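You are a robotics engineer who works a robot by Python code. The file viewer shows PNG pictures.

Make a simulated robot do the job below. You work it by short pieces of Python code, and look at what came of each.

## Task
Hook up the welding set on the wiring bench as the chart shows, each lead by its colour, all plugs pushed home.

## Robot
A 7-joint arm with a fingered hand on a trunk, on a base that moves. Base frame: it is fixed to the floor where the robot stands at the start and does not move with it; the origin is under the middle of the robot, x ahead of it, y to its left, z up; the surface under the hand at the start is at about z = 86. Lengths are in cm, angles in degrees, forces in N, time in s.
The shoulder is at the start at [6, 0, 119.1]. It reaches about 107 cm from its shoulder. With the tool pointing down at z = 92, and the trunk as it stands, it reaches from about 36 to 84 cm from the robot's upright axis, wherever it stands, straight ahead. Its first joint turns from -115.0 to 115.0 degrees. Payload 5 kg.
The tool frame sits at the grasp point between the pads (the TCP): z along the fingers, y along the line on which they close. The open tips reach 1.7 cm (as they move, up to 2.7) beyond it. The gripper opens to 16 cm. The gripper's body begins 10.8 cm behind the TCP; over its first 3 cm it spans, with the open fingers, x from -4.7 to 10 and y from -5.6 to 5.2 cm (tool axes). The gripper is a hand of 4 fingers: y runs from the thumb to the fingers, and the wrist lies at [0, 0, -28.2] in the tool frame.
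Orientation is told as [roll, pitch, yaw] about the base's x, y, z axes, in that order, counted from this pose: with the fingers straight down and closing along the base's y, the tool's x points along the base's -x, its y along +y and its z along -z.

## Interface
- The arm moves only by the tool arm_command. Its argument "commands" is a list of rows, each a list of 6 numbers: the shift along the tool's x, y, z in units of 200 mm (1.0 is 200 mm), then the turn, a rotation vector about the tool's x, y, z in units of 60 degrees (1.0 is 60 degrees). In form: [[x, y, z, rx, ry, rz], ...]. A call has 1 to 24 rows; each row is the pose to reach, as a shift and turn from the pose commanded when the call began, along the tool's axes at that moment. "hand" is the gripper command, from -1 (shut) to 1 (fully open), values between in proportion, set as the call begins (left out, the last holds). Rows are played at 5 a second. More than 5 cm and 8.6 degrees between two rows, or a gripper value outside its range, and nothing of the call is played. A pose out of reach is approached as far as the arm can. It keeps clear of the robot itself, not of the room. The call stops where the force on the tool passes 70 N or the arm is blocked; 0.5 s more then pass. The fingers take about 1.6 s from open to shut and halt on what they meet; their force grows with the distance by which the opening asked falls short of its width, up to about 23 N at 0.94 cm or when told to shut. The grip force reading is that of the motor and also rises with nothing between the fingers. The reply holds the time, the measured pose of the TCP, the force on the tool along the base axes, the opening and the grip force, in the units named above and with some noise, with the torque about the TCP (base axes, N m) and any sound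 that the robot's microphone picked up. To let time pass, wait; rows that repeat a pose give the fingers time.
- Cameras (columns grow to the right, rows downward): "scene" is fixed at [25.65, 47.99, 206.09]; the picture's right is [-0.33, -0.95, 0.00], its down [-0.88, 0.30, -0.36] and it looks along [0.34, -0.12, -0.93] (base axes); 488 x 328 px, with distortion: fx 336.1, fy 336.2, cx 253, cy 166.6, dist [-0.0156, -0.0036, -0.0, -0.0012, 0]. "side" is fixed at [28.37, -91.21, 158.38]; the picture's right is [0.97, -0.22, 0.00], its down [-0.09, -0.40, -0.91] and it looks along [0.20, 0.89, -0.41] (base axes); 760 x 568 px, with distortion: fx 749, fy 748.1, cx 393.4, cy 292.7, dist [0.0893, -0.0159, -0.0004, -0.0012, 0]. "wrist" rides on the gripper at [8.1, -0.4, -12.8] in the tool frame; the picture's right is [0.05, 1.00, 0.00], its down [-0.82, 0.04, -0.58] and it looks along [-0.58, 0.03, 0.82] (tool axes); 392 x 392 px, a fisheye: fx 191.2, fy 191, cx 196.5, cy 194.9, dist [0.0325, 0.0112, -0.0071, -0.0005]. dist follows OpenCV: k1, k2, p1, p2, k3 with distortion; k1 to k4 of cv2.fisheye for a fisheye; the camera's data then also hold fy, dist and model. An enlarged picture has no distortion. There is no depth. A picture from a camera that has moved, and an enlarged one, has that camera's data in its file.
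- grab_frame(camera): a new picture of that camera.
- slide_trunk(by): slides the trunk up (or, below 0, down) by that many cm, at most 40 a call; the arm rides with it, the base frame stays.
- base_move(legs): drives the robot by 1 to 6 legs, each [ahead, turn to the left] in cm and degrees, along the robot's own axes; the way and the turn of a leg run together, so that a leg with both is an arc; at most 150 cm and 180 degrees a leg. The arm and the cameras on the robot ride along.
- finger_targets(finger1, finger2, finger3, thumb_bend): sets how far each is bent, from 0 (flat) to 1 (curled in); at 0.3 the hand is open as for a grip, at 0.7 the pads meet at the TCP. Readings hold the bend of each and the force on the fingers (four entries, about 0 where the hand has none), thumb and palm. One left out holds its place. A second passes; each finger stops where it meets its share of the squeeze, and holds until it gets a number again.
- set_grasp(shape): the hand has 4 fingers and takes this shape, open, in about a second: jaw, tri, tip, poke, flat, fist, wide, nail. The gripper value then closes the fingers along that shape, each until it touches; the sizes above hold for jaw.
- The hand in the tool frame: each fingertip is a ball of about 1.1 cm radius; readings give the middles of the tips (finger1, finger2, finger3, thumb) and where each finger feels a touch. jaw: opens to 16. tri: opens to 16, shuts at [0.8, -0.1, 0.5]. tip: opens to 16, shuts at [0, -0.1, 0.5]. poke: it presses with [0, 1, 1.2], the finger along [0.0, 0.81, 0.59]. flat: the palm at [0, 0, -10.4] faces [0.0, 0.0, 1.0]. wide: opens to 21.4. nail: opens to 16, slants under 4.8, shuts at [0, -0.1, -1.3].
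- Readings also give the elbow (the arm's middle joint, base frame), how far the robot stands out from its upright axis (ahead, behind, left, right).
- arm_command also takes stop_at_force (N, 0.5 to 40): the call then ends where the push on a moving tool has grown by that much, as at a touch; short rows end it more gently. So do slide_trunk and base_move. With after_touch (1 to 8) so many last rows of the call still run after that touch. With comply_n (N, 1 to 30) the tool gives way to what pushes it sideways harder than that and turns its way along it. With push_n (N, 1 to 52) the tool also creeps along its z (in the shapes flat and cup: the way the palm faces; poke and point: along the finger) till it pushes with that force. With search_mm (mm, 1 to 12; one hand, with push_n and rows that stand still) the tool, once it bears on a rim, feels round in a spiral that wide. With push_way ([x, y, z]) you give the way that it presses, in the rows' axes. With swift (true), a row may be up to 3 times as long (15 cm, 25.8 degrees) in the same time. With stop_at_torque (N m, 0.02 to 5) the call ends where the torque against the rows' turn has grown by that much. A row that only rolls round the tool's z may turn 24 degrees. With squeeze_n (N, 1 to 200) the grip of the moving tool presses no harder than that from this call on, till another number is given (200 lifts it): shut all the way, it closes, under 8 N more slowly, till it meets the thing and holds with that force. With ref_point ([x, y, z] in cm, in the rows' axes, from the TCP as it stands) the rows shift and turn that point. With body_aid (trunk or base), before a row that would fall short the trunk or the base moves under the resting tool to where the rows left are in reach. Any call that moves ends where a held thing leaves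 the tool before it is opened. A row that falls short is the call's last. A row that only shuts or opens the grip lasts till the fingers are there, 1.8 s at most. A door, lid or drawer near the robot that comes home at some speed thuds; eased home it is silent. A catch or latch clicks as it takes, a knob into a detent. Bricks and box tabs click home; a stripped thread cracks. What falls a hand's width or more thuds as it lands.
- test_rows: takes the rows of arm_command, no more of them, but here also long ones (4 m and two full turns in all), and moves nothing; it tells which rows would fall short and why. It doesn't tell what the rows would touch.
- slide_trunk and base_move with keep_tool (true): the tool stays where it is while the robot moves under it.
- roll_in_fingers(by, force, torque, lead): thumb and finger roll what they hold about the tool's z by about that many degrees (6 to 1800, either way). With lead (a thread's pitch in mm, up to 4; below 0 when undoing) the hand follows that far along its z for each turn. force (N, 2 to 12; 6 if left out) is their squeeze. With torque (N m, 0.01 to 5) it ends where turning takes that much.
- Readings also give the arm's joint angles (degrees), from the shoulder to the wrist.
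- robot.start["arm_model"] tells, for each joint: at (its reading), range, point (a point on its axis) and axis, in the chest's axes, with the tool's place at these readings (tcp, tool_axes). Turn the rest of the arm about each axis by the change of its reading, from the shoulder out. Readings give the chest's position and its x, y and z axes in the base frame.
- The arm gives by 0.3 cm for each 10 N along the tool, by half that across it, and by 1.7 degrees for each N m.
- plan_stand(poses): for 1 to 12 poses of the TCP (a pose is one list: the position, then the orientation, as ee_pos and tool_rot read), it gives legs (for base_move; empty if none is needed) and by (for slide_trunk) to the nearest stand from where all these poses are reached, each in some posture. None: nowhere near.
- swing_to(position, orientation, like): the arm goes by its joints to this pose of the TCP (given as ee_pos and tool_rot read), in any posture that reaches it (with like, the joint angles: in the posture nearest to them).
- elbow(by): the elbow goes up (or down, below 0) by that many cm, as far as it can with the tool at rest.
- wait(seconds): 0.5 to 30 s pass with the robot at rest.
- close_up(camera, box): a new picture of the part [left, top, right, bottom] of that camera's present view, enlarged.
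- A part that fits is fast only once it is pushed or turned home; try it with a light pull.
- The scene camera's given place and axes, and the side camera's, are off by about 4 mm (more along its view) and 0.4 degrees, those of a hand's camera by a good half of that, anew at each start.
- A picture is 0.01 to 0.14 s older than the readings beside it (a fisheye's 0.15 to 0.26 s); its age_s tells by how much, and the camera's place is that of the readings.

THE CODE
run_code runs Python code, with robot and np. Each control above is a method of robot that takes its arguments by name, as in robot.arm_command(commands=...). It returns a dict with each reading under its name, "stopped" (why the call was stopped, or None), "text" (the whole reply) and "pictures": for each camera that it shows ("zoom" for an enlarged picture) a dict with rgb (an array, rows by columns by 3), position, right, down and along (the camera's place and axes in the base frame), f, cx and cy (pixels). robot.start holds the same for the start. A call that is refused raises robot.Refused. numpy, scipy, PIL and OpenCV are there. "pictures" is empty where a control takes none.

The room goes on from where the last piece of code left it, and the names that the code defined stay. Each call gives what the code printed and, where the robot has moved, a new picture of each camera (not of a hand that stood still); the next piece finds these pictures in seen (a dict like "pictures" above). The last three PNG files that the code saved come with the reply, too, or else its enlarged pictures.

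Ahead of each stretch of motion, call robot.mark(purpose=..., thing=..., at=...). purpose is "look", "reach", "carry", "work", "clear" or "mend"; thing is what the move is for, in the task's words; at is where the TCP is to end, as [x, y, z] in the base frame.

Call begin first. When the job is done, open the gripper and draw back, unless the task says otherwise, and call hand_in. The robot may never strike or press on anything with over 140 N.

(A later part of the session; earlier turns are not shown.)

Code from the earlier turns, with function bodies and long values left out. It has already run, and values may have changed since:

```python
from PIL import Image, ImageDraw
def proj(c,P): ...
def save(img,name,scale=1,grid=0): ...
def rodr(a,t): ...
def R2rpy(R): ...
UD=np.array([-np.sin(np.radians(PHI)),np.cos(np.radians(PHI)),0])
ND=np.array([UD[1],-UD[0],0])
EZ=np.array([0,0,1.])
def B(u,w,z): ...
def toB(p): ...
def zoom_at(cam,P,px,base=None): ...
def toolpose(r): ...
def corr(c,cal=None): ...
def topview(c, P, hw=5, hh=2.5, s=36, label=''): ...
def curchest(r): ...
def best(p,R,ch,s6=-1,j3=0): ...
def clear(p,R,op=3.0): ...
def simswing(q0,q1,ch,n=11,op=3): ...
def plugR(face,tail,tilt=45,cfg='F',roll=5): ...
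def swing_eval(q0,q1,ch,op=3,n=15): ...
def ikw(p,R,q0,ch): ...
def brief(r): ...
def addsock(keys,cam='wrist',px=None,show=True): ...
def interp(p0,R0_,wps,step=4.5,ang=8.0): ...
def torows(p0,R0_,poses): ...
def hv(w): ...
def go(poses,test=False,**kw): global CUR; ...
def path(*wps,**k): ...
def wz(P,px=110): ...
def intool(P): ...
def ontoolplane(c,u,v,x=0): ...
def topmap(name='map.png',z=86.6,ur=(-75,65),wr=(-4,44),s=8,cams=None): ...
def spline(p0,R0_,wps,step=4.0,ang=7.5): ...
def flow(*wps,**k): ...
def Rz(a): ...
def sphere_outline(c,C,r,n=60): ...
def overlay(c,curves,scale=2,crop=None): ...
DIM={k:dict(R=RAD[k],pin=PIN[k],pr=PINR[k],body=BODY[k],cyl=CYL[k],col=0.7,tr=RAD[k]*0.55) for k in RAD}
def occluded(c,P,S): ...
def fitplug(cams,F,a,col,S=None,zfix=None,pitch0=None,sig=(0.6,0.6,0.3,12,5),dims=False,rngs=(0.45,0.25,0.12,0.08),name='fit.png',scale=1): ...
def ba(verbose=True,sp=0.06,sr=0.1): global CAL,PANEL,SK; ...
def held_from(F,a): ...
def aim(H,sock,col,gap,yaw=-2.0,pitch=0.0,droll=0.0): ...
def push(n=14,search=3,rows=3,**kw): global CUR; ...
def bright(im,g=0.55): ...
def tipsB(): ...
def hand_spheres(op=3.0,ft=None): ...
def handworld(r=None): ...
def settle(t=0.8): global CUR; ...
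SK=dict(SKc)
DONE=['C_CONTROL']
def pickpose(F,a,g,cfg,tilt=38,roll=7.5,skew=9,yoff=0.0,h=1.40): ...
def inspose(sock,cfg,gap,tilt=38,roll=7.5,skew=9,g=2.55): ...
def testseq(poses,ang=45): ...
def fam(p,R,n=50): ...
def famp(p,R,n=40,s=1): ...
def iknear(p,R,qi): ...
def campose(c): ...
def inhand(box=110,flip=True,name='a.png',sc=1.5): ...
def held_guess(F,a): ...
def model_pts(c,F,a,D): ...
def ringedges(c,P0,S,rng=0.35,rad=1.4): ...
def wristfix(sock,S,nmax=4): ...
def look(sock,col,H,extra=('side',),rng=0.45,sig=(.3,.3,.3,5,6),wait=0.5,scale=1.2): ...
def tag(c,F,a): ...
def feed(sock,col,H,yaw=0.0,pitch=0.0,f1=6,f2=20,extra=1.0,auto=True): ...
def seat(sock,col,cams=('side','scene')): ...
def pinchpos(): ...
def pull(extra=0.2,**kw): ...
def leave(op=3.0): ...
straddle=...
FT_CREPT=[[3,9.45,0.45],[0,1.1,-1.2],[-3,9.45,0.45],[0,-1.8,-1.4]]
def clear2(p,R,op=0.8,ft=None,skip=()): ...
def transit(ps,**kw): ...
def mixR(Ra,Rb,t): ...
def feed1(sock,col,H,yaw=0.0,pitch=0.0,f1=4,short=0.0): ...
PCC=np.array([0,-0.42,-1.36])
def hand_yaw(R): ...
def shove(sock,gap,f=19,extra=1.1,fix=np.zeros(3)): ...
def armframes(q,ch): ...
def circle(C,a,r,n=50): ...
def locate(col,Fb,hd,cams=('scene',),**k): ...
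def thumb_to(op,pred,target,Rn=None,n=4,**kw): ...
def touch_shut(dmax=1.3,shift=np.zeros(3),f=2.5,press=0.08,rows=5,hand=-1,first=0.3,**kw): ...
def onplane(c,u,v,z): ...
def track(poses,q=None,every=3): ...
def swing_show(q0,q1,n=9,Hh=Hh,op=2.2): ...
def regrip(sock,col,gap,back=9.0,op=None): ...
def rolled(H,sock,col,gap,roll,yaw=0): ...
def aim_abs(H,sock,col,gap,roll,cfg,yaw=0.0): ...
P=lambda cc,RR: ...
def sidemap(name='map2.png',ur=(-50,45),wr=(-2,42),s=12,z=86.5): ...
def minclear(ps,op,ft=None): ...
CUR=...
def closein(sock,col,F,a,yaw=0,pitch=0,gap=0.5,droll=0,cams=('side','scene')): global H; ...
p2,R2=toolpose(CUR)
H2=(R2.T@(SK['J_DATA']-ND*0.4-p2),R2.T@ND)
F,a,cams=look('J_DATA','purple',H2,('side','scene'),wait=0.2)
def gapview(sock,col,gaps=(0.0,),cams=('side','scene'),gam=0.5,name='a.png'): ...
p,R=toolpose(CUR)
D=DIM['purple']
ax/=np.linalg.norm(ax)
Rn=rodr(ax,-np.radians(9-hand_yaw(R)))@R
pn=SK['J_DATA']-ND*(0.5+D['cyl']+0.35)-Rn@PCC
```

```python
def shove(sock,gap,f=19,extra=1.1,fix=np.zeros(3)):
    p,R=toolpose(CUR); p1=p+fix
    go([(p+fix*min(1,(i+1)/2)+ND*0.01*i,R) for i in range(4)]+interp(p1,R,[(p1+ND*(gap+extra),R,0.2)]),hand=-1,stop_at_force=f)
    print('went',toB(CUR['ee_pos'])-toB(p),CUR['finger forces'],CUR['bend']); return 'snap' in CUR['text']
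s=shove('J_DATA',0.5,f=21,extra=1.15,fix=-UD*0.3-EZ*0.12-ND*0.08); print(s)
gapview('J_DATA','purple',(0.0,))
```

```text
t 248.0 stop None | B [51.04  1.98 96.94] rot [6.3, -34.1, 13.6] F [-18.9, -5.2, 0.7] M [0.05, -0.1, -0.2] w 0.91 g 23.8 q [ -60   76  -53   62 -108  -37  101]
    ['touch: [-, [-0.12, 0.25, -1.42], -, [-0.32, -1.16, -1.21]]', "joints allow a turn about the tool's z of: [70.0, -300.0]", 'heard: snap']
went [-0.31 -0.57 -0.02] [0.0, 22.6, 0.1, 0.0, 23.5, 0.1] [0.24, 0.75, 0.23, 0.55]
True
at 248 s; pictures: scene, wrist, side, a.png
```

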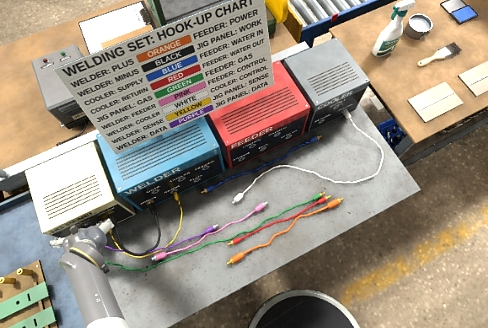

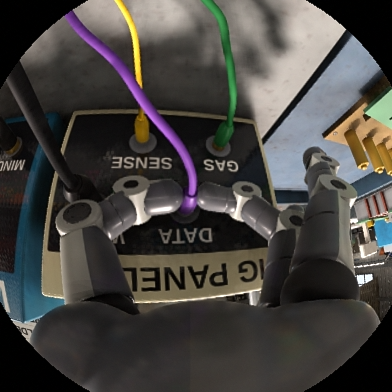

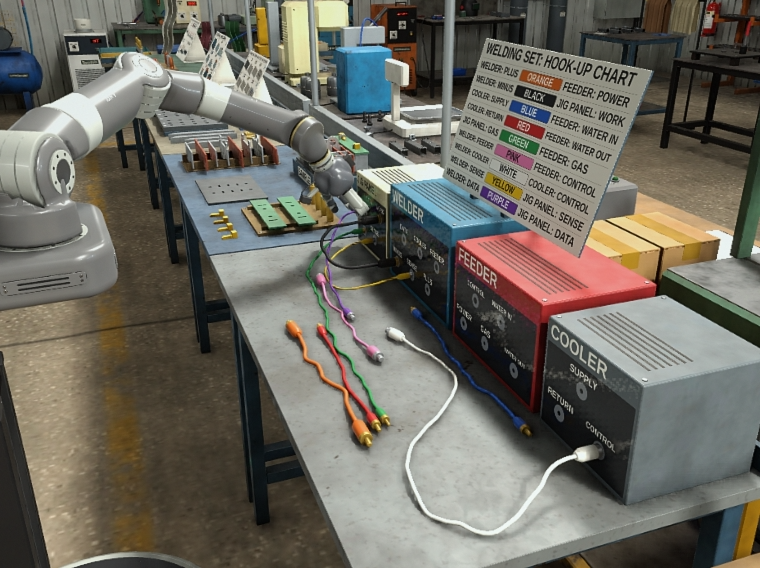

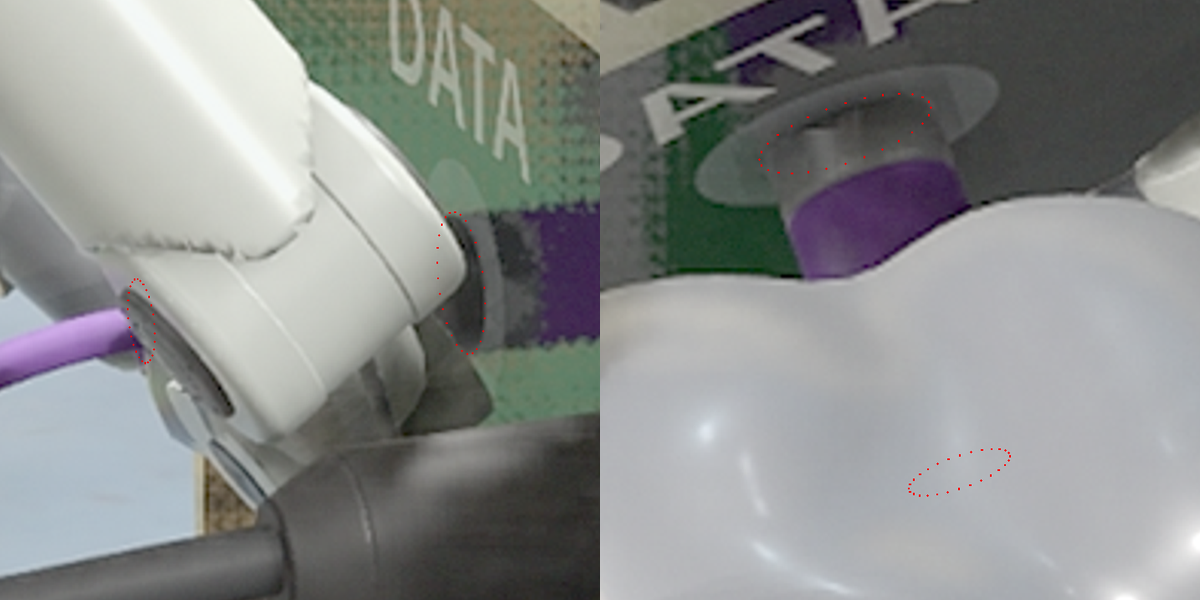

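```python
robot.mark(purpose='work',thing='light pull on purple plug',at=(toolpose(CUR)[0]-ND*0.5).tolist())
pull(0.35); DONE.append('J_DATA')
F,a=locate('purple',(12.5,16.5),-85,cams=('scene','side'),zfix=None,sig=(1,1,.2,10,5),rngs=(0.9,0.55,0.35,0.2,0.12,0.08))
topmap(ur=(-62,48),wr=(-2,42),s=11)
z=zoom_at('side',B(12,18,87),170); save(bright(z['rgb'],0.8),'a.png',1.0)
```

```text
t 249.3 stop None | B [51.03  2.1  96.95] rot [6.5, -34.3, 13.5] F [2.6, 2.3, 0.5] M [-0.02, 0.05, 0.01] w 0.85 g 23.3 q [ -61   75  -53   64 -108  -36  100]
    ['mean force: [1.68, 1.8, 0.29]', 'touch: [-, [-0.14, 0.26, -1.24], -, [-0.18, -1.13, -1.32]]', "joints allow a turn about the tool's z of: [70.0, -300.0]"]
pull: went [-0.01  0.12  0.01] [0.1, 16.5, 0.0, 0.0, 15.2, 0.1] [0.24, 0.75, 0.23, 0.55]
purple face B [12.69 16.91 87.03] head -87.2 pitch 5.6 sd [0.02 0.03 0.03 0.8  1.04] n [30, 52] {}
at 249 s; pictures: scene, wrist, side, fit.png, map.png, a.png
```

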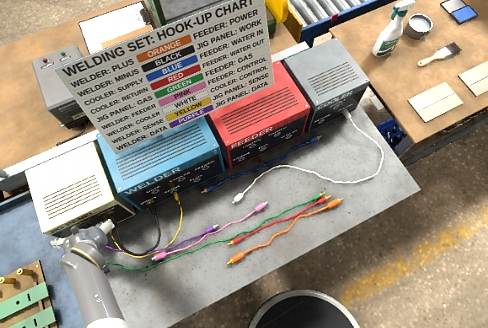

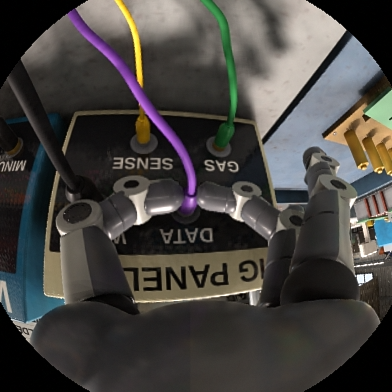

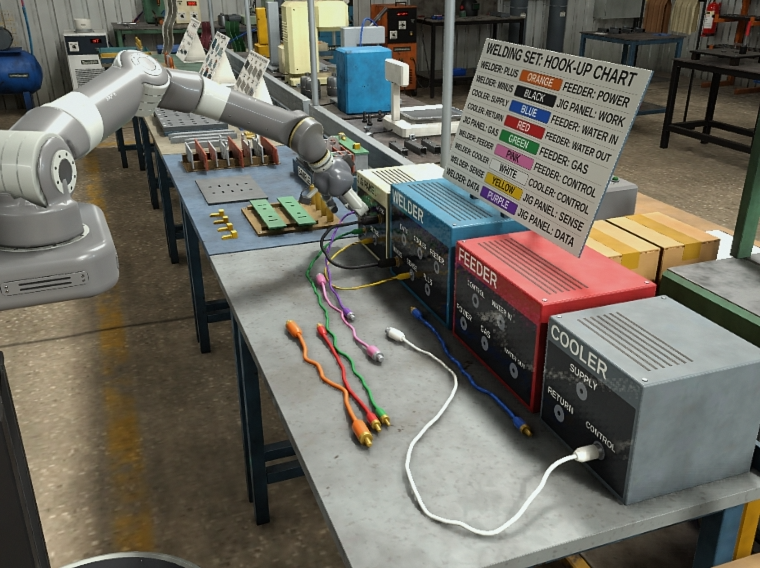

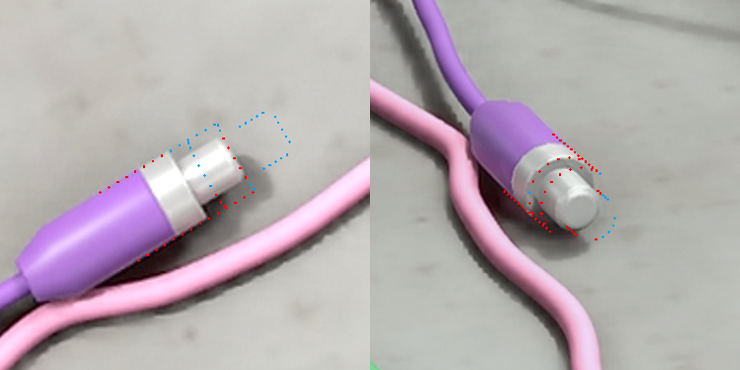

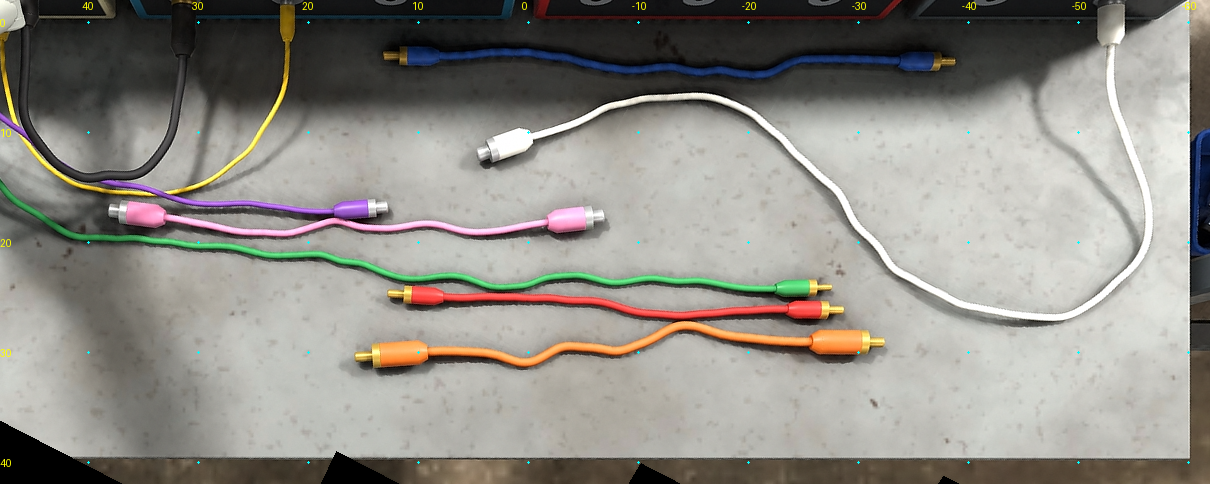

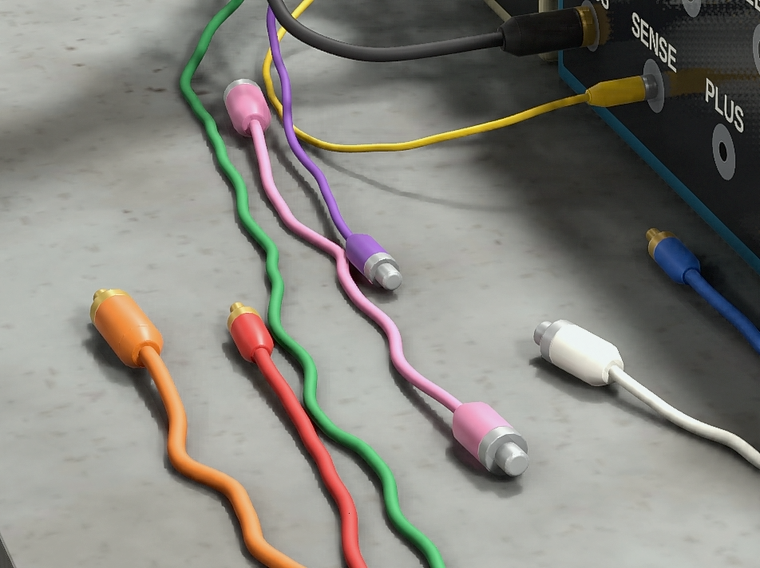

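```python
F,a=locate('purple',(13.9,16.95),-88,cams=('scene','side'),zfix=None,sig=(.4,.4,.2,8,5))
ch=curchest(CUR)
def hd(h): return Rz(h)@ND
poses={'purpleR':pickpose(F,hd(-88),2.5,'F',roll=10,skew=3),'W_DATA':inspose('W_DATA','F',0,roll=5,skew=5),
 'greenR':pickpose(B(-26.2,24.1,86.7),hd(-90),2.4,'F',roll=8,skew=3),'F_GAS':inspose('F_GAS','F',0,roll=5,skew=5),
 'F_WOUT':inspose('F_WOUT','F',0,roll=5,skew=5)}
for k,(p_,R_) in poses.items(): print(k); fam(p_,R_,60)
```

```text
purple face B [13.86 16.93 86.81] head -85.2 pitch -0.5 sd [0.01 0.01 0.02 0.41 0.76] n [61, 61] {}
purpleR
   [-69, 69, 19, 91, 154] [-51, 69, 2, 82, 168] [-1, 69, -54, 84, -162] [21, 69, -79, 94, -156] [48, 69, -113, 114, -158]
   [-62, 69, -117, -87, 31] [-27, 69, -160, -79, 49] [15, 69, 162, -91, 76] [24, 69, 156, -96, 82] [58, 69, 138, -124, 103]
W_DATA
   [-83, 90, 85, 52, 58] [-51, 90, 55, 19, 77] [-34, 90, 2, 11, 123] [45, 90, -119, 59, 172] [64, 90, -138, 77, 159]
   [-71, 90, -83, -38, -100] [-29, 90, 164, -12, -30] [-9, 90, 120, -21, 7] [31, 90, 97, -48, 22] [62, 90, 87, -74, 23]
greenR
   [-69, 100, 51, 51, 122] [-52, 100, 22, 34, 148] [-26, 100, -40, 35, -164] [14, 100, -92, 62, -147] [42, 100, -121, 89, -154]
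   [-68, 100, -104, -50, -31] [-44, 100, -162, -31, 1] [-27, 100, 159, -34, 33] [3, 100, 127, -53, 61] [42, 100, 111, -90, 78]
F_GAS
   [-42, 97, 116, 35, -26] [-12, 97, 139, 16, -61] [13, 97, -161, 13, -135] [28, 97, -139, 20, -171] [62, 97, -139, 48, 144]
   [-87, 97, -18, -78, -133] [-19, 97, -40, -20, 141] [3, 97, 0, -12, 83] [24, 97, 47, -18, 26] [65, 97, 66, -51, -14]
F_WOUT
   [-45, 89, 106, 43, -24] [1, 89, 118, 11, -53] [18, 89, -158, 5, -146] [22, 89, -138, 7, -169] [51, 89, -120, 29, 138]
   [-71, 89, -32, -66, -158] [5, 89, -52, -9, 124] [14, 89, -11, -5, 75] [22, 89, 47, -7, 12] [67, 89, 74, -44, -35]
at 249 s; pictures: fit.png
```

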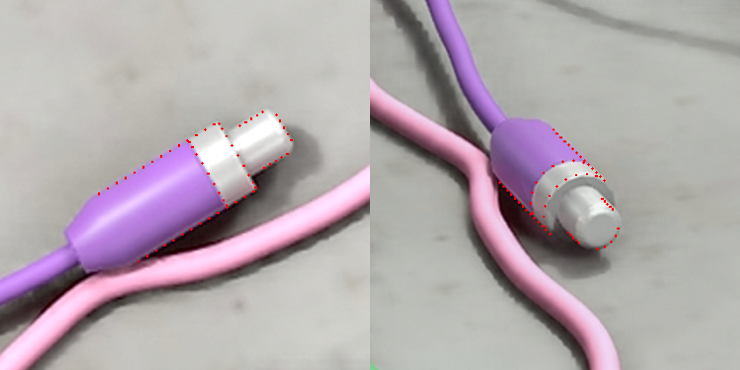

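```python
def margin(p_,R_,dz=0,n=40):
    c2=(ch[0]+EZ*dz,ch[1]); best=(-99,None)
    for j3 in np.linspace(-60,60,13):
      for s in (1,-1):
        q,e=ikw(p_,R_,np.array([j3*0.8-20,55,j3,95,-130,25*s,-140.]),c2)
        if e<0.1 and q[4]+q[6]<-100 and abs(q[2])<65:
            m=min(164-abs(q[4]),172-abs(q[6]))
            if m>best[0]: best=(round(m),np.round(q[2:]).astype(int).tolist())
    return best
for sock in ('W_DATA','F_GAS','F_WOUT'):
    for tl,rl in ((34,0),(38,0),(44,0),(38,-10)):
        if rl<0 and sock!='W_DATA': continue
        print(sock,tl,rl,[margin(*inspose(sock,'F',0.3,tilt=tl,roll=rl,skew=3),dz) for dz in (-16,-8,0,8)])
```

```text
W_DATA 34 0 [(53, [-64, 90, -111, -42, -90]), (65, [-63, 91, -99, -37, -99]), (65, [-54, 91, -96, -28, -107]), (59, [-37, 88, -104, -13, -113])]
W_DATA 38 0 [(54, [-64, 93, -110, -35, -95]), (66, [-61, 94, -97, -30, -106]), (58, [-41, 93, -106, -12, -113]), (49, [-22, 90, -113, 4, -123])]
W_DATA 44 0 [(56, [-62, 98, -108, -24, -104]), (56, [-45, 98, -107, -8, -116]), (46, [-18, 97, -118, 12, -125]), (34, [4, 93, -130, 29, -134])]
W_DATA 38 -10 [(64, [-63, 97, -92, -36, -108]), (54, [-29, 98, -109, -10, -118]), (42, [1, 97, -120, 10, -130]), (32, [20, 93, -132, 25, -139])]
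F_GAS 34 0 [(32, [-8, 97, -128, -19, -140]), (25, [8, 97, -139, -6, -143]), (21, [16, 94, -142, 3, -151]), (16, [21, 89, -148, 10, -155])]
F_GAS 38 0 [(27, [7, 100, -134, -9, -145]), (21, [19, 100, -143, 3, -149]), (13, [27, 97, -147, 12, -159]), (10, [30, 91, -154, 18, -162])]
F_GAS 44 0 [(20, [28, 104, -144, 6, -152]), (12, [36, 103, -151, 17, -160]), (5, [40, 100, -159, 24, -165]), (-99, None)]
F_WOUT 34 0 [(31, [-2, 88, -133, -26, -141]), (25, [8, 87, -139, -16, -146]), (21, [14, 85, -143, -8, -151]), (16, [18, 79, -147, -3, -156])]
F_WOUT 38 0 [(25, [10, 91, -139, -17, -145]), (20, [18, 90, -143, -8, -152]), (13, [24, 87, -147, 0, -159]), (9, [28, 82, -152, 4, -163])]
F_WOUT 44 0 [(19, [28, 95, -145, -5, -153]), (12, [33, 94, -152, 4, -159]), (6, [37, 91, -158, 10, -164]), (2, [40, 84, -162, 13, -170])]
at 249 s; pictures: none, as the robot has not moved
```

```python
a0=a.copy(); a0[2]=0; a0/=np.linalg.norm(a0)
pp,Rp=pickpose(F,a0,2.6,'F',tilt=37,roll=10.5,skew=4); hov=pp+EZ*1.5; print(toB(pp),clear2(pp,Rp,2.8),toB(pp+Rp@np.array([-3,12.25,-1.25])))
p,R=toolpose(CUR); hold,wp=leave()
wps=[(p-ND*4.5+EZ*6,mixR(R,Rp,0.04)),(B(38,15,104),mixR(R,Rp,0.45)),(B(22,17.3,102),mixR(R,Rp,0.92)),(hov+EZ*12,Rp)]
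w0=(p-ND*1.3+EZ*2.6,R); ps=spline(*w0,wps); print(len(ps),go([w0]+ps,test=True)[:60],minclear([w0]+ps,2.8))
robot.mark(purpose='clear',thing='purple plug in J_DATA',at=w0[0].tolist())
go(hold+interp(p,R,[(*w0,1.5)]),hand=hv(2.6))
robot.mark(purpose='reach',thing='second purple plug',at=hov.tolist())
if transit(flow(*wps)):
    CUR=robot.slide_trunk(by=-12); brief(CUR); settle(0.2); straddle(F,a,'purple'); print(tipsB())
```

```text
[15.65 17.55 86.78] {'table': -0.09, 'panel': 7.78, 'plug': (5.3, 'W_SENSE'), 'cord': (1.1, 'W_SENSE')} [18.62 29.79 88.22]
16 every row is in reach
fingertips at the last pose, as now be {'table': 12.91, 'panel': 2.77, 'plug': (1.4, 'J_DATA'), 'cord': (1.5, 'J_DATA')}
t 251.4 stop None | B [50.98  3.62 99.6 ] rot [6.5, -34.3, 13.5] F [-0.5, 0.5, 0.4] M [-0.03, 0.04, 0.03] w 2.61 g 0.1 q [ -63   72  -54   68 -108  -36   99]
    ["joints allow a turn about the tool's z of: [70.0, -300.0]"]
t 255.2 stop None | B [ 15.73  17.27 100.07] rot [13.0, 36.3, 107.5] F [-0.1, 1.0, 0.2] M [-0.02, 0.02, -0.02] w 2.61 g 0.0 q [ -52   67  -49   76 -142  -87   35]
    ["joints allow a turn about the tool's z of: [150.0, -220.0]"]
t 257.2 stop None | B [15.87 17.12 88.14] rot [12.9, 36.3, 107.4] F [-0.7, 0.3, 0.0] M [0.01, 0.02, -0.01] w 2.61 g 0.1 q [ -52   67  -48   76 -142  -86   35]
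[[14.15 29.12 93.33]
 [16.54 19.49 89.42]
 [18.84 29.86 89.7 ]
 [16.68 14.64 88.65]]
at 257 s; pictures: scene, wrist, side, a.png
```

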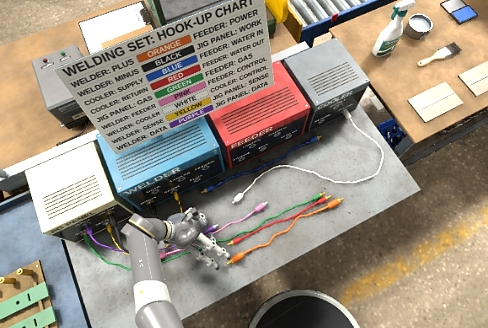

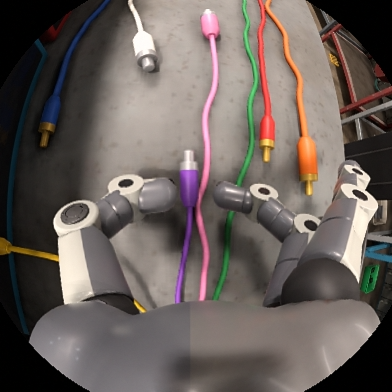

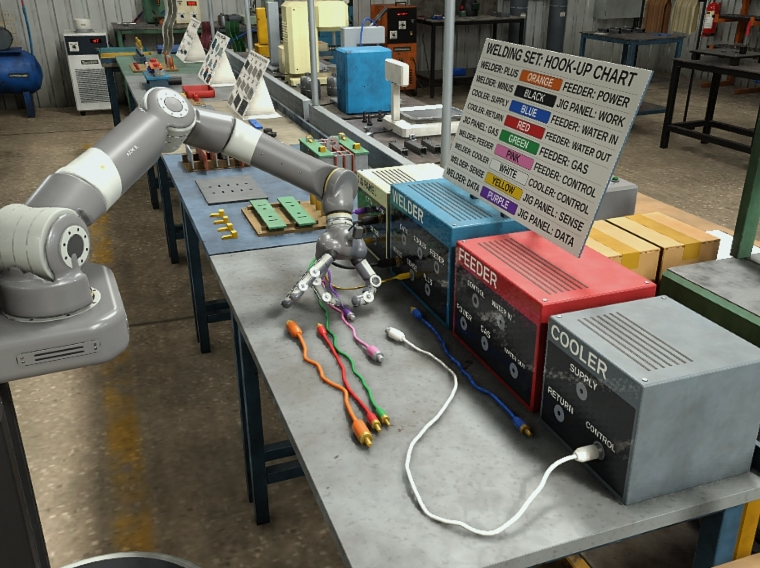

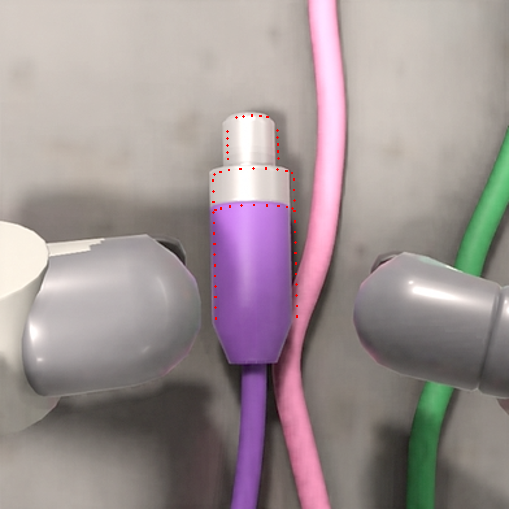

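```python
p,R=toolpose(CUR); yh=R[:,1].copy(); yh[2]=0; yh/=np.linalg.norm(yh)
touch_shut(dmax=2.2,shift=-yh*0.05+a0*0.15,first=0.9,press=0.03)
zw=inhand(flip=False)
```

```text
t 259.1 stop stopped in row 7: the force on the tool changed by as much as was asked; the commanded pose now lies on the row's line, as far along as the tool got | B [15.7  17.21 86.61] rot [12.9, 36.3, 107.4] F [-0.8, 0.7, 0.4] M [0.06, -0.01, 0.03] w 2.6 g 0.1 q [ -52   68  -48   76 -142  -85   35]
    ['touch: [-, -, -, [-0.77, -2.71, -0.3]]', "joints allow a turn about the tool's z of: [150.0, -220.0]", "stopped in row 7: the force on the tool changed by as much as was asked; the commanded pose now lies on the row's line, as far along as the tool got"]
[91.83 87.95 88.21 87.24] [0.1, 0.0, 0.0, 0.0, 0.8, 0.0]
t 261.6 stop None | B [15.84 17.19 86.79] rot [13.4, 36.2, 107.7] F [-1.8, 0.3, 3.4] M [0.02, 0.25, -0.03] w 0.68 g 23.0 q [ -51   68  -48   75 -142  -86   35]
    ['mean force: [-0.42, 0.37, 1.22]', 'touch: [-, [-0.06, 0.61, -0.2], [-3.53, 10.06, 0.8], [-0.38, -0.98, -0.22]]', "joints allow a turn about the tool's z of: [150.0, -220.0]"]
[[3.03, 9.81, 0.35], [0.0, 1.34, -1.15], [-3.0, 10.25, 0.05], [-0.03, -1.75, -1.38]] [0.0, 14.7, 2.5, 0.0, 14.2, 0.1] [0.24, 0.73, 0.2, 0.58]
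[[16.51 18.35 87.94]
 [16.74 15.29 87.53]]
at 262 s; pictures: scene, wrist, side, a.png
```

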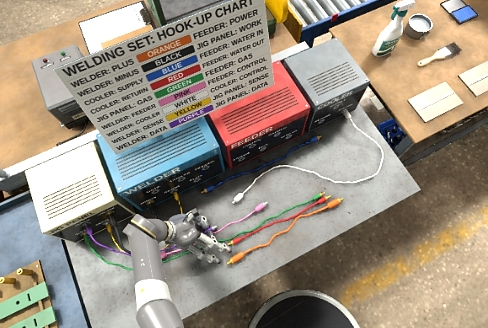

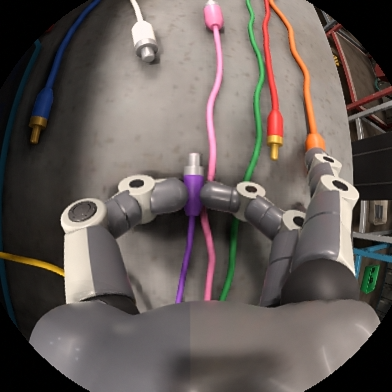

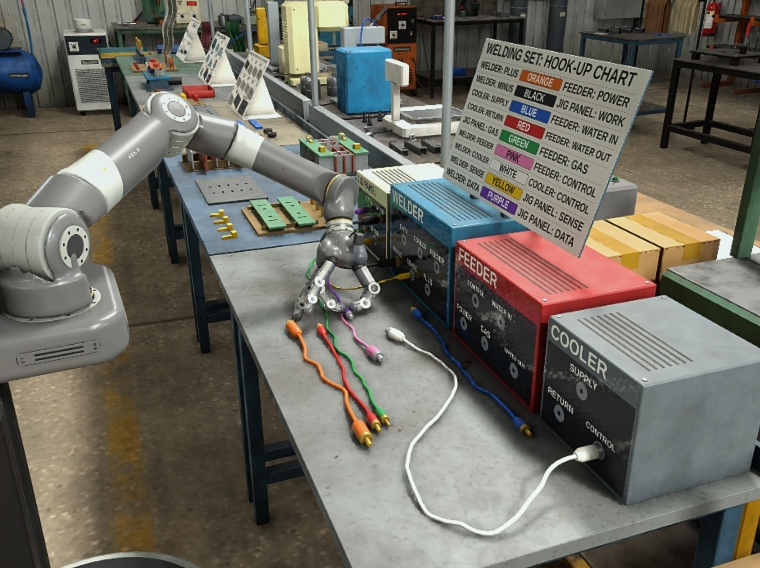

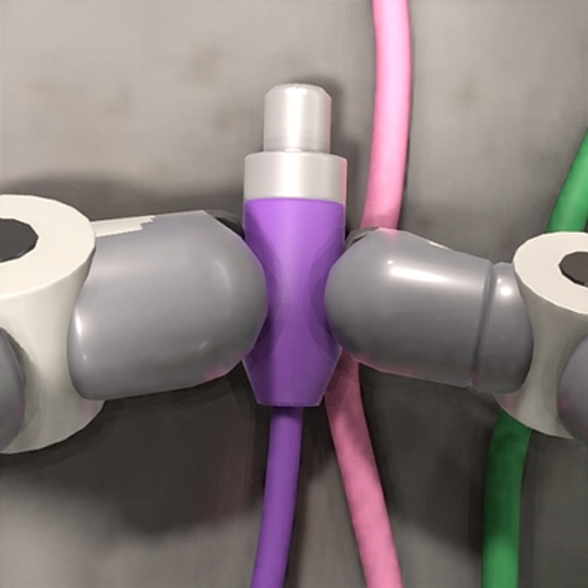

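```python
def Hsq(F,a,y=-0.33):
    H=held_guess(F,a); v=np.array([H[1][0],0.0,H[1][2]]); return np.array([H[0][0],y,H[0][2]]),v/np.linalg.norm(v)
p,R=toolpose(CUR); H=Hsq(F,a); print(H)
pa,Ra=aim_abs(H,'W_DATA','purple',2.2,2,'F',yaw=-2); print(toB(pa),R2rpy(Ra))
ps=path((p+EZ*1.0,R,0.8))+spline(p+EZ*1.0,R,[(p+EZ*5+UD*1,mixR(R,Ra,0.08)),(B(23.5,15.5,97.5),mixR(R,Ra,0.62)),(pa-ND*2.5+EZ*0.5,Ra),(pa,Ra)],step=3,ang=7)
ph,Rh=aim_abs(H,'W_DATA','purple',-1.1,2,'F',yaw=-2); print(len(ps),minclear(ps[3:],1.0,FT_CREPT),go(ps+[(ph,Rh)],test=True)[:100]); ch=curchest(CUR); track(ps+[(ph,Rh)],every=5)
robot.mark(purpose='carry',thing='purple plug to W_DATA',at=pa.tolist())
if go(ps+[(ph,Rh)],test=True).startswith('every'):
    go(ps); print(CUR['fingertips'],CUR['finger forces'])
    if CUR['finger forces'][1]>5:
        CUR=robot.finger_targets(finger1=0,finger3=0); print(CUR['fingertips'],CUR['finger forces'])
        F,a,cams=look('W_DATA','purple',H,('side','scene'),wait=0.2)
```

```text
(array([ 1.61, -0.33,  0.99]), array([0.8, 0. , 0.6]))
[26.33  4.74 97.84] [   2.5    36.84 -172.18]
16 {'table': 4.96, 'panel': 1.73, 'plug': (6.0, 'W_MINUS'), 'cord': (4.5, 'W_SENSE')} every row is in reach
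fingertips at the last pose, as now bent (base frame): [[69.7, 58.8, 99.9], [6
0 [15.73 17.43 87.21] [ -51   68  -48   76 -142  -86   35] 0.0
5 [19.24 17.12 94.86] [ -63   55  -52   90 -156  -69   14] 0.0
10 [24.04 14.96 97.69] [ -74   47  -57  104 -162  -39  -23] 0.0
15 [26.33  4.74 97.84] [ -51   41  -38   98 -163  -18  -65] 0.0
16 [26.33  1.44 97.84] [ -47   44  -35   92 -162  -21  -65] 0.0
t 265.3 stop None | B [26.02  4.68 97.99] rot [2.6, 37.6, -172.4] F [-0.4, 0.0, 0.4] M [0.0, -0.01, -0.02] w 0.51 g 10.4 q [ -58   45  -48   99 -138  -20  -84]
    ['touch: [-, [-0.16, 0.64, -0.19], -, [-0.28, -1.01, -0.16]]', "joints allow a turn about the tool's z of: [270.0, -100.0]"]
[[2.95, 9.39, 0.41], [0.0, 1.34, -1.15], [-2.92, 9.4, 0.46], [0.01, -1.78, -1.27]] [0.0, 17.5, 0.0, 0.0, 17.5, 0.1]
[[2.95, 12.26, -1.31], [-0.03, 1.35, -1.09], [-2.96, 12.15, -1.21], [0.01, -1.78, -1.27]] [0.0, 9.1, 0.1, 0.0, 9.0, 0.1]
rings [('W_DATA', 55), ('W_COOLER', 52), ('W_FEEDER', 57)] fix [-0.23  0.06 -0.    0.13 -0.04 -0.01] rms 0.01
purple face B [26.31  2.42 98.09] head -3.1 pitch 4.3 sd [0.01 0.01 0.02 0.6  0.68] n [32, 31, 26] {}
tip - socket (u,w,z) [-0.3   1.78  0.16]
at 266 s; pictures: scene, wrist, side, fit.png
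```

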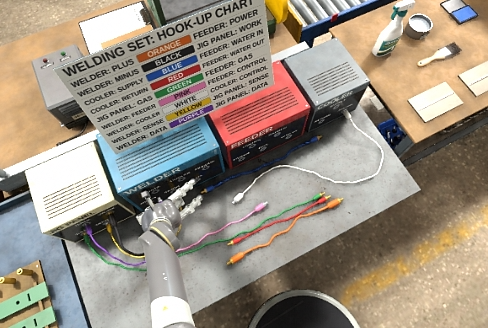

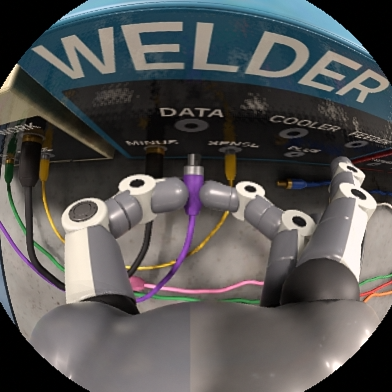

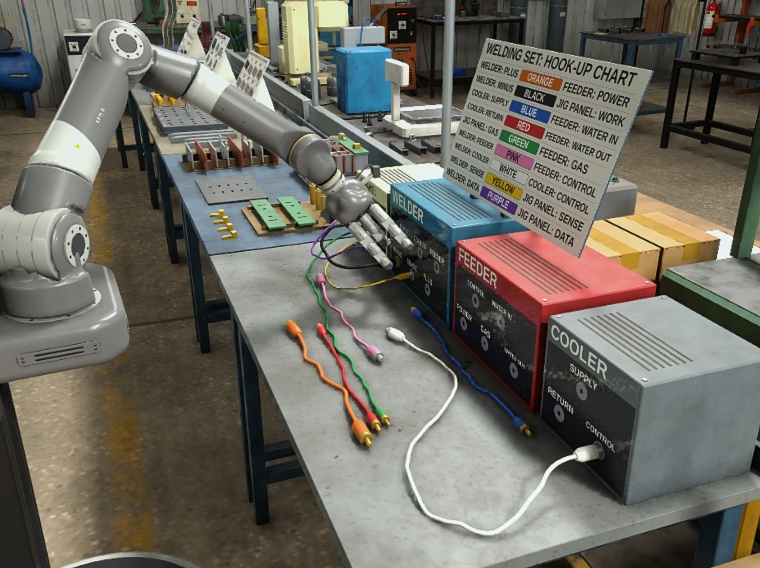

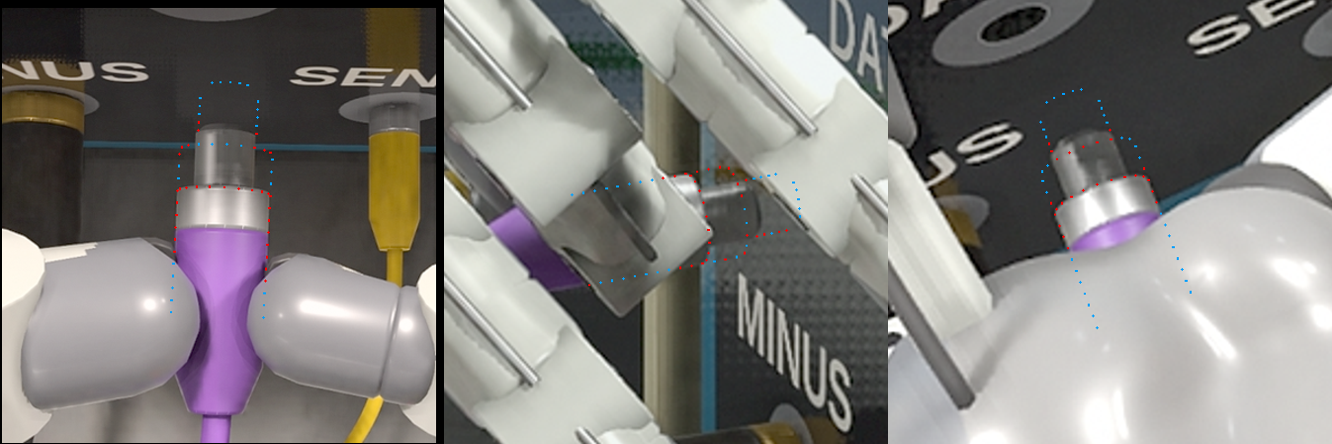

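```python
H=held_from(F-a*0.7,a)
F,a,cams=look('W_DATA','purple',H,('side','scene'),wait=0.0,rng=0.25); H=held_from(F,a); print(H)
for yw in (-2,-5):
    ph,Rh=aim(H,'W_DATA','purple',-0.6,yaw=yw); print(clear2(ph,Rh,0.9,CUR['fingertips']),hand_yaw(Rh))
```

```text
rings [('W_DATA', 55), ('W_COOLER', 52), ('W_PLUS', 46), ('W_FEEDER', 57)] fix [-0.23  0.02 -0.01 -0.02 -0.02 -0.01] rms 0.013
purple face B [26.35  3.11 98.03] head -2.0 pitch 3.6 sd [0.01 0.01 0.01 0.5  0.46] n [48, 32, 37] {}
tip - socket (u,w,z) [-0.24  2.47  0.09]
(array([ 1.26, -0.5 ,  0.76]), array([ 0.83, -0.  ,  0.56]))
{'table': 10.58, 'panel': -0.36, 'plug': (5.9, 'W_MINUS'), 'cord': (6.9, 'W_MINUS')} 2.338087560078141
{'table': 10.56, 'panel': 0.3, 'plug': (5.9, 'W_MINUS'), 'cord': (7.0, 'W_MINUS')} 5.336607429684117
at 266 s; pictures: fit.png
```

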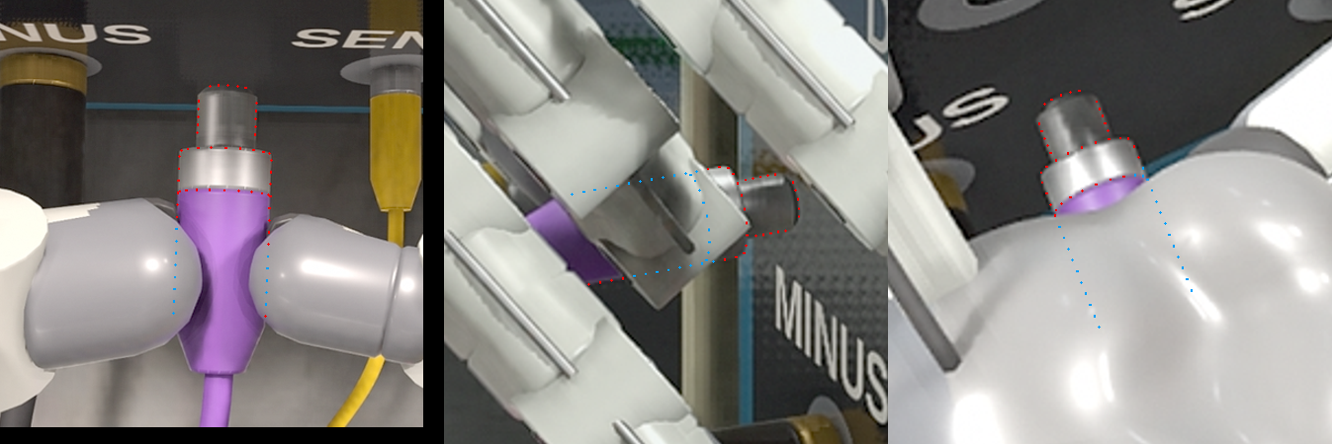

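```python
F,a=closein('W_DATA','purple',F,a,yaw=-3.5,pitch=1.5)
```

```text
H (array([ 1.26, -0.5 ,  0.76]), array([ 0.83, -0.  ,  0.56])) at the catch {'table': 10.42, 'panel': 0.0, 'plug': (5.8, 'W_MINUS'), 'cord': (6.9, 'W_MINUS')} 3.9
t 267.7 stop None | B [26.52  2.8  97.99] rot [2.1, 35.2, -174.2] F [1.1, -0.8, -0.1] M [0.03, 0.01, 0.01] w 12.9 g 8.9 q [ -56   48  -49   92 -137  -27  -79]
    ['touch: [-, [-0.09, 0.5, -0.23], -, [-0.25, -0.96, -0.19]]', "joints allow a turn about the tool's z of: [260.0, -110.0]"]
rings [('W_DATA', 49), ('W_COOLER', 36), ('W_PLUS', 53), ('W_FEEDER', 63)] fix [-0.13 -0.07 -0.   -0.15  0.1   0.01] rms 0.016
purple face B [26.73  1.21 97.96] head -4.7 pitch -1.2 sd [0.01 0.01 0.01 0.4  0.5 ] n [51, 34, 18] {}
tip - socket (u,w,z) [ 0.08  0.57 -0.07]
at 268 s; pictures: scene, wrist, side, fit.png
```

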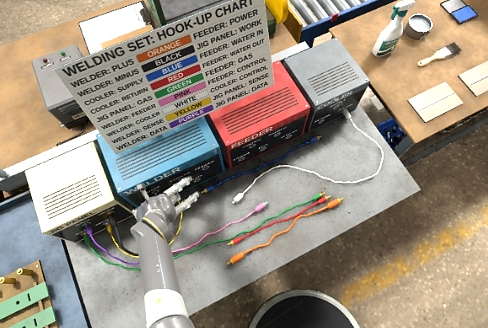

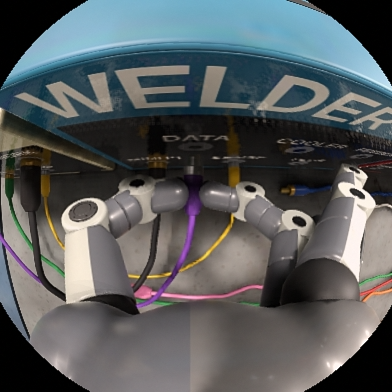

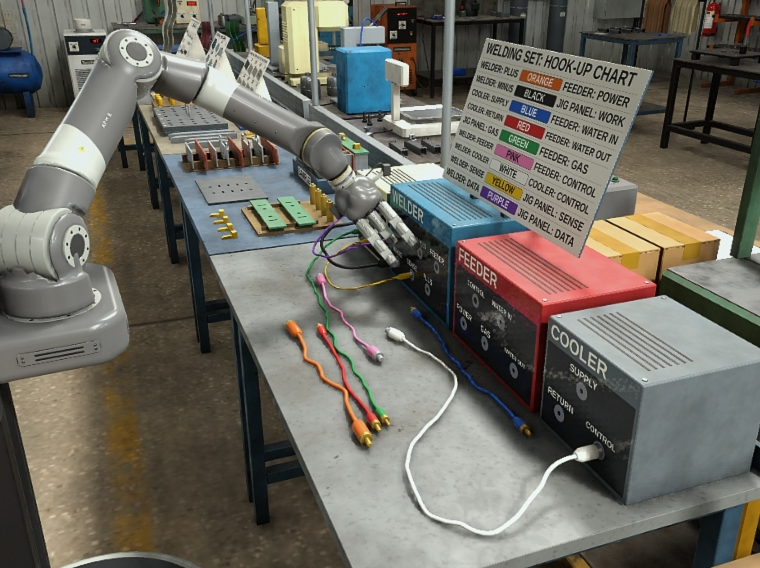

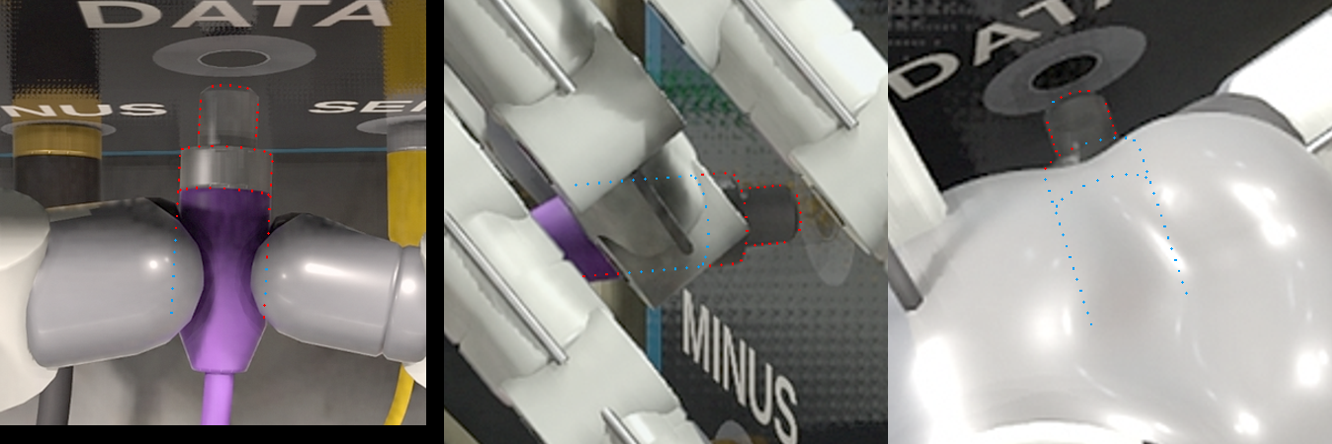

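```python
def feed2(sock,col,H,yaw,pitch,dyaw,dtilt,depth,f=6,enter=0.2):
    p,R=toolpose(CUR); tip=p+R@(H[0]+H[1]*DIM[col]['pin']); gap=(SK[sock]-tip)@ND
    pt,Rt=aim(H,sock,col,max(0.3,gap-0.15),yaw=yaw,pitch=pitch); pe=aim(H,sock,col,-enter,yaw=yaw,pitch=pitch)[0]
    g=(H[0]-np.array([0,H[0][1],-0.25]))@H[1]; pv=H[0]-H[1]*g; c0=pe+Rt@pv
    c1=SK[sock]-ND*(g+DIM[col]['pin']-depth); Rn=Rz(dyaw)@rodr(-UD,np.radians(dtilt))@Rt
    ps=path((pt,Rt,0.3),ang=2)+interp(pt,Rt,[(pe,Rt,0.22)]); n=max(3,int(np.ceil((depth-enter)/0.17)))
    for i in range(1,n+1):
        t=min(1,i/3); d=c1-c0; cc=c0+ND*(d@ND)*i/n+(d-ND*(d@ND))*t; RR=mixR(Rt,Rn,t); ps.append((cc-RR@pv,RR))
    ft=CUR['fingertips']; print(len(ps),clear2(*ps[-1],ft[1][1]-ft[3][1]-2.2,ft)); t=go(ps,test=True)
    if not t.startswith('every'): print(t[:200]); return
    go(ps,stop_at_force=f); p,R=toolpose(CUR); print('pinch short of its aim by',round((c1-p-R@pv)@ND,2),CUR['finger forces'])
H=held_from(F,a)
robot.mark(purpose='work',thing='purple plug into W_DATA',at=aim(H,'W_DATA','purple',-1.1,yaw=-3.5)[0].tolist())
feed2('W_DATA','purple',H,-3.8,1.0,-3,3,0.95,f=6.5)
settle(0.1); gapview('W_DATA','purple',(0.5,),cams=('wrist','scene'))
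```

```text
10 {'table': 10.11, 'panel': 0.47, 'plug': (5.7, 'W_MINUS'), 'cord': (6.9, 'W_MINUS')}
t 270.5 stop stopped in row 10: the force on the tool changed by as much as was asked; the commanded pose now lies on the row's line, as far along as the tool got | B [26.34  1.4  98.14] rot [2.0, 40.4, -176.2] F [1.7, 1.7, 0.4] M [0.05, -0.01, -0.01] w 12.9 g 10.0 q [ -58   50  -51   94 -137  -21  -78]
    ['touch: [-, [-0.35, 0.59, -0.15], -, [-0.26, -0.98, -0.12]]', "joints allow a turn about the tool's z of: [260.0, -110.0]", "stopped in row 10: the force on the tool changed by as much as was asked; the commanded pose now lies on the row's line, as far along as the tool got"]
pinch short of its aim by 0.18 [0.1, 8.7, 0.0, 0.1, 10.3, 0.1]
at 270 s; pictures: scene, wrist, side, a.png
```

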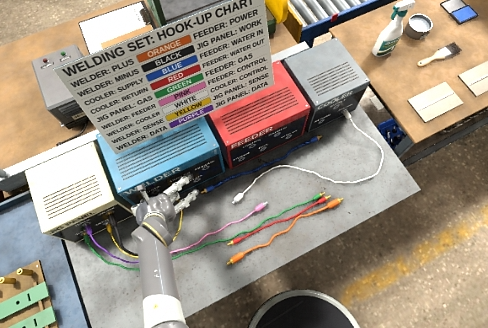

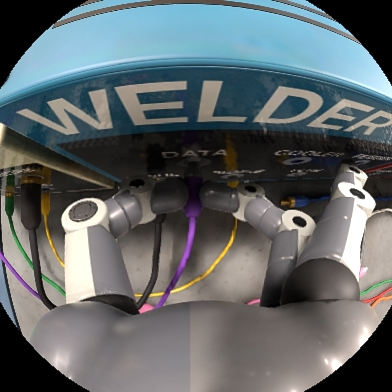

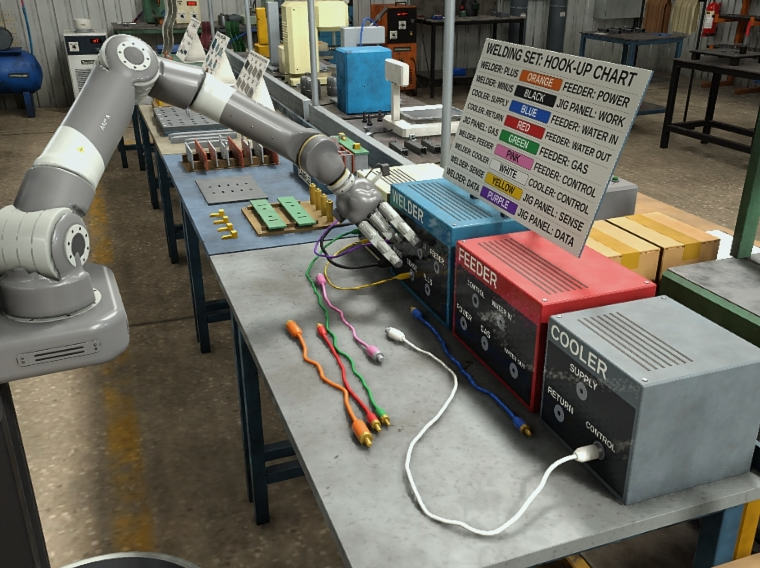

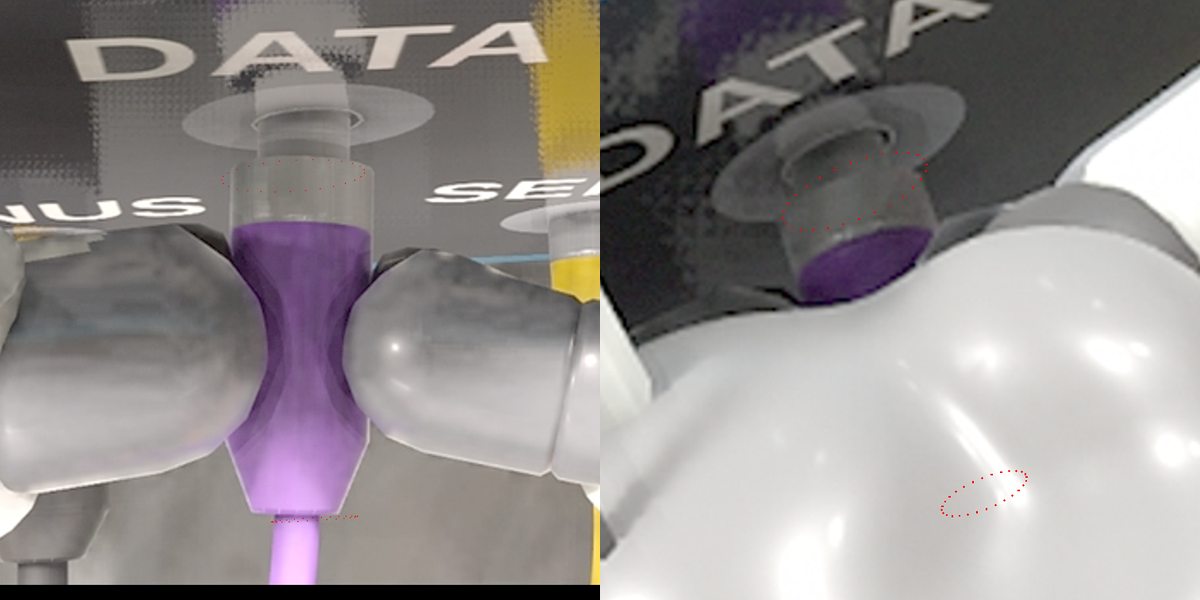

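```python
regrip('W_DATA','purple',0.5,back=10,op=2.7)
zw=inhand(flip=False)
```

```text
home clearance {'table': 7.83, 'panel': 0.28, 'plug': (4.8, 'W_MINUS'), 'cord': (4.7, 'W_SENSE')} 10.0
t 273.1 stop None | B [26.    2.56 97.11] rot [2.0, 40.8, 179.5] F [0.4, -0.2, 1.5] M [0.02, 0.01, 0.04] w 2.59 g 0.1 q [ -62   53  -55   95 -136  -22  -72]
    ["joints allow a turn about the tool's z of: [260.0, -120.0]"]
pinch - axis [-0.14  3.77 -0.08]
at 273 s; pictures: scene, wrist, side, a.png
```

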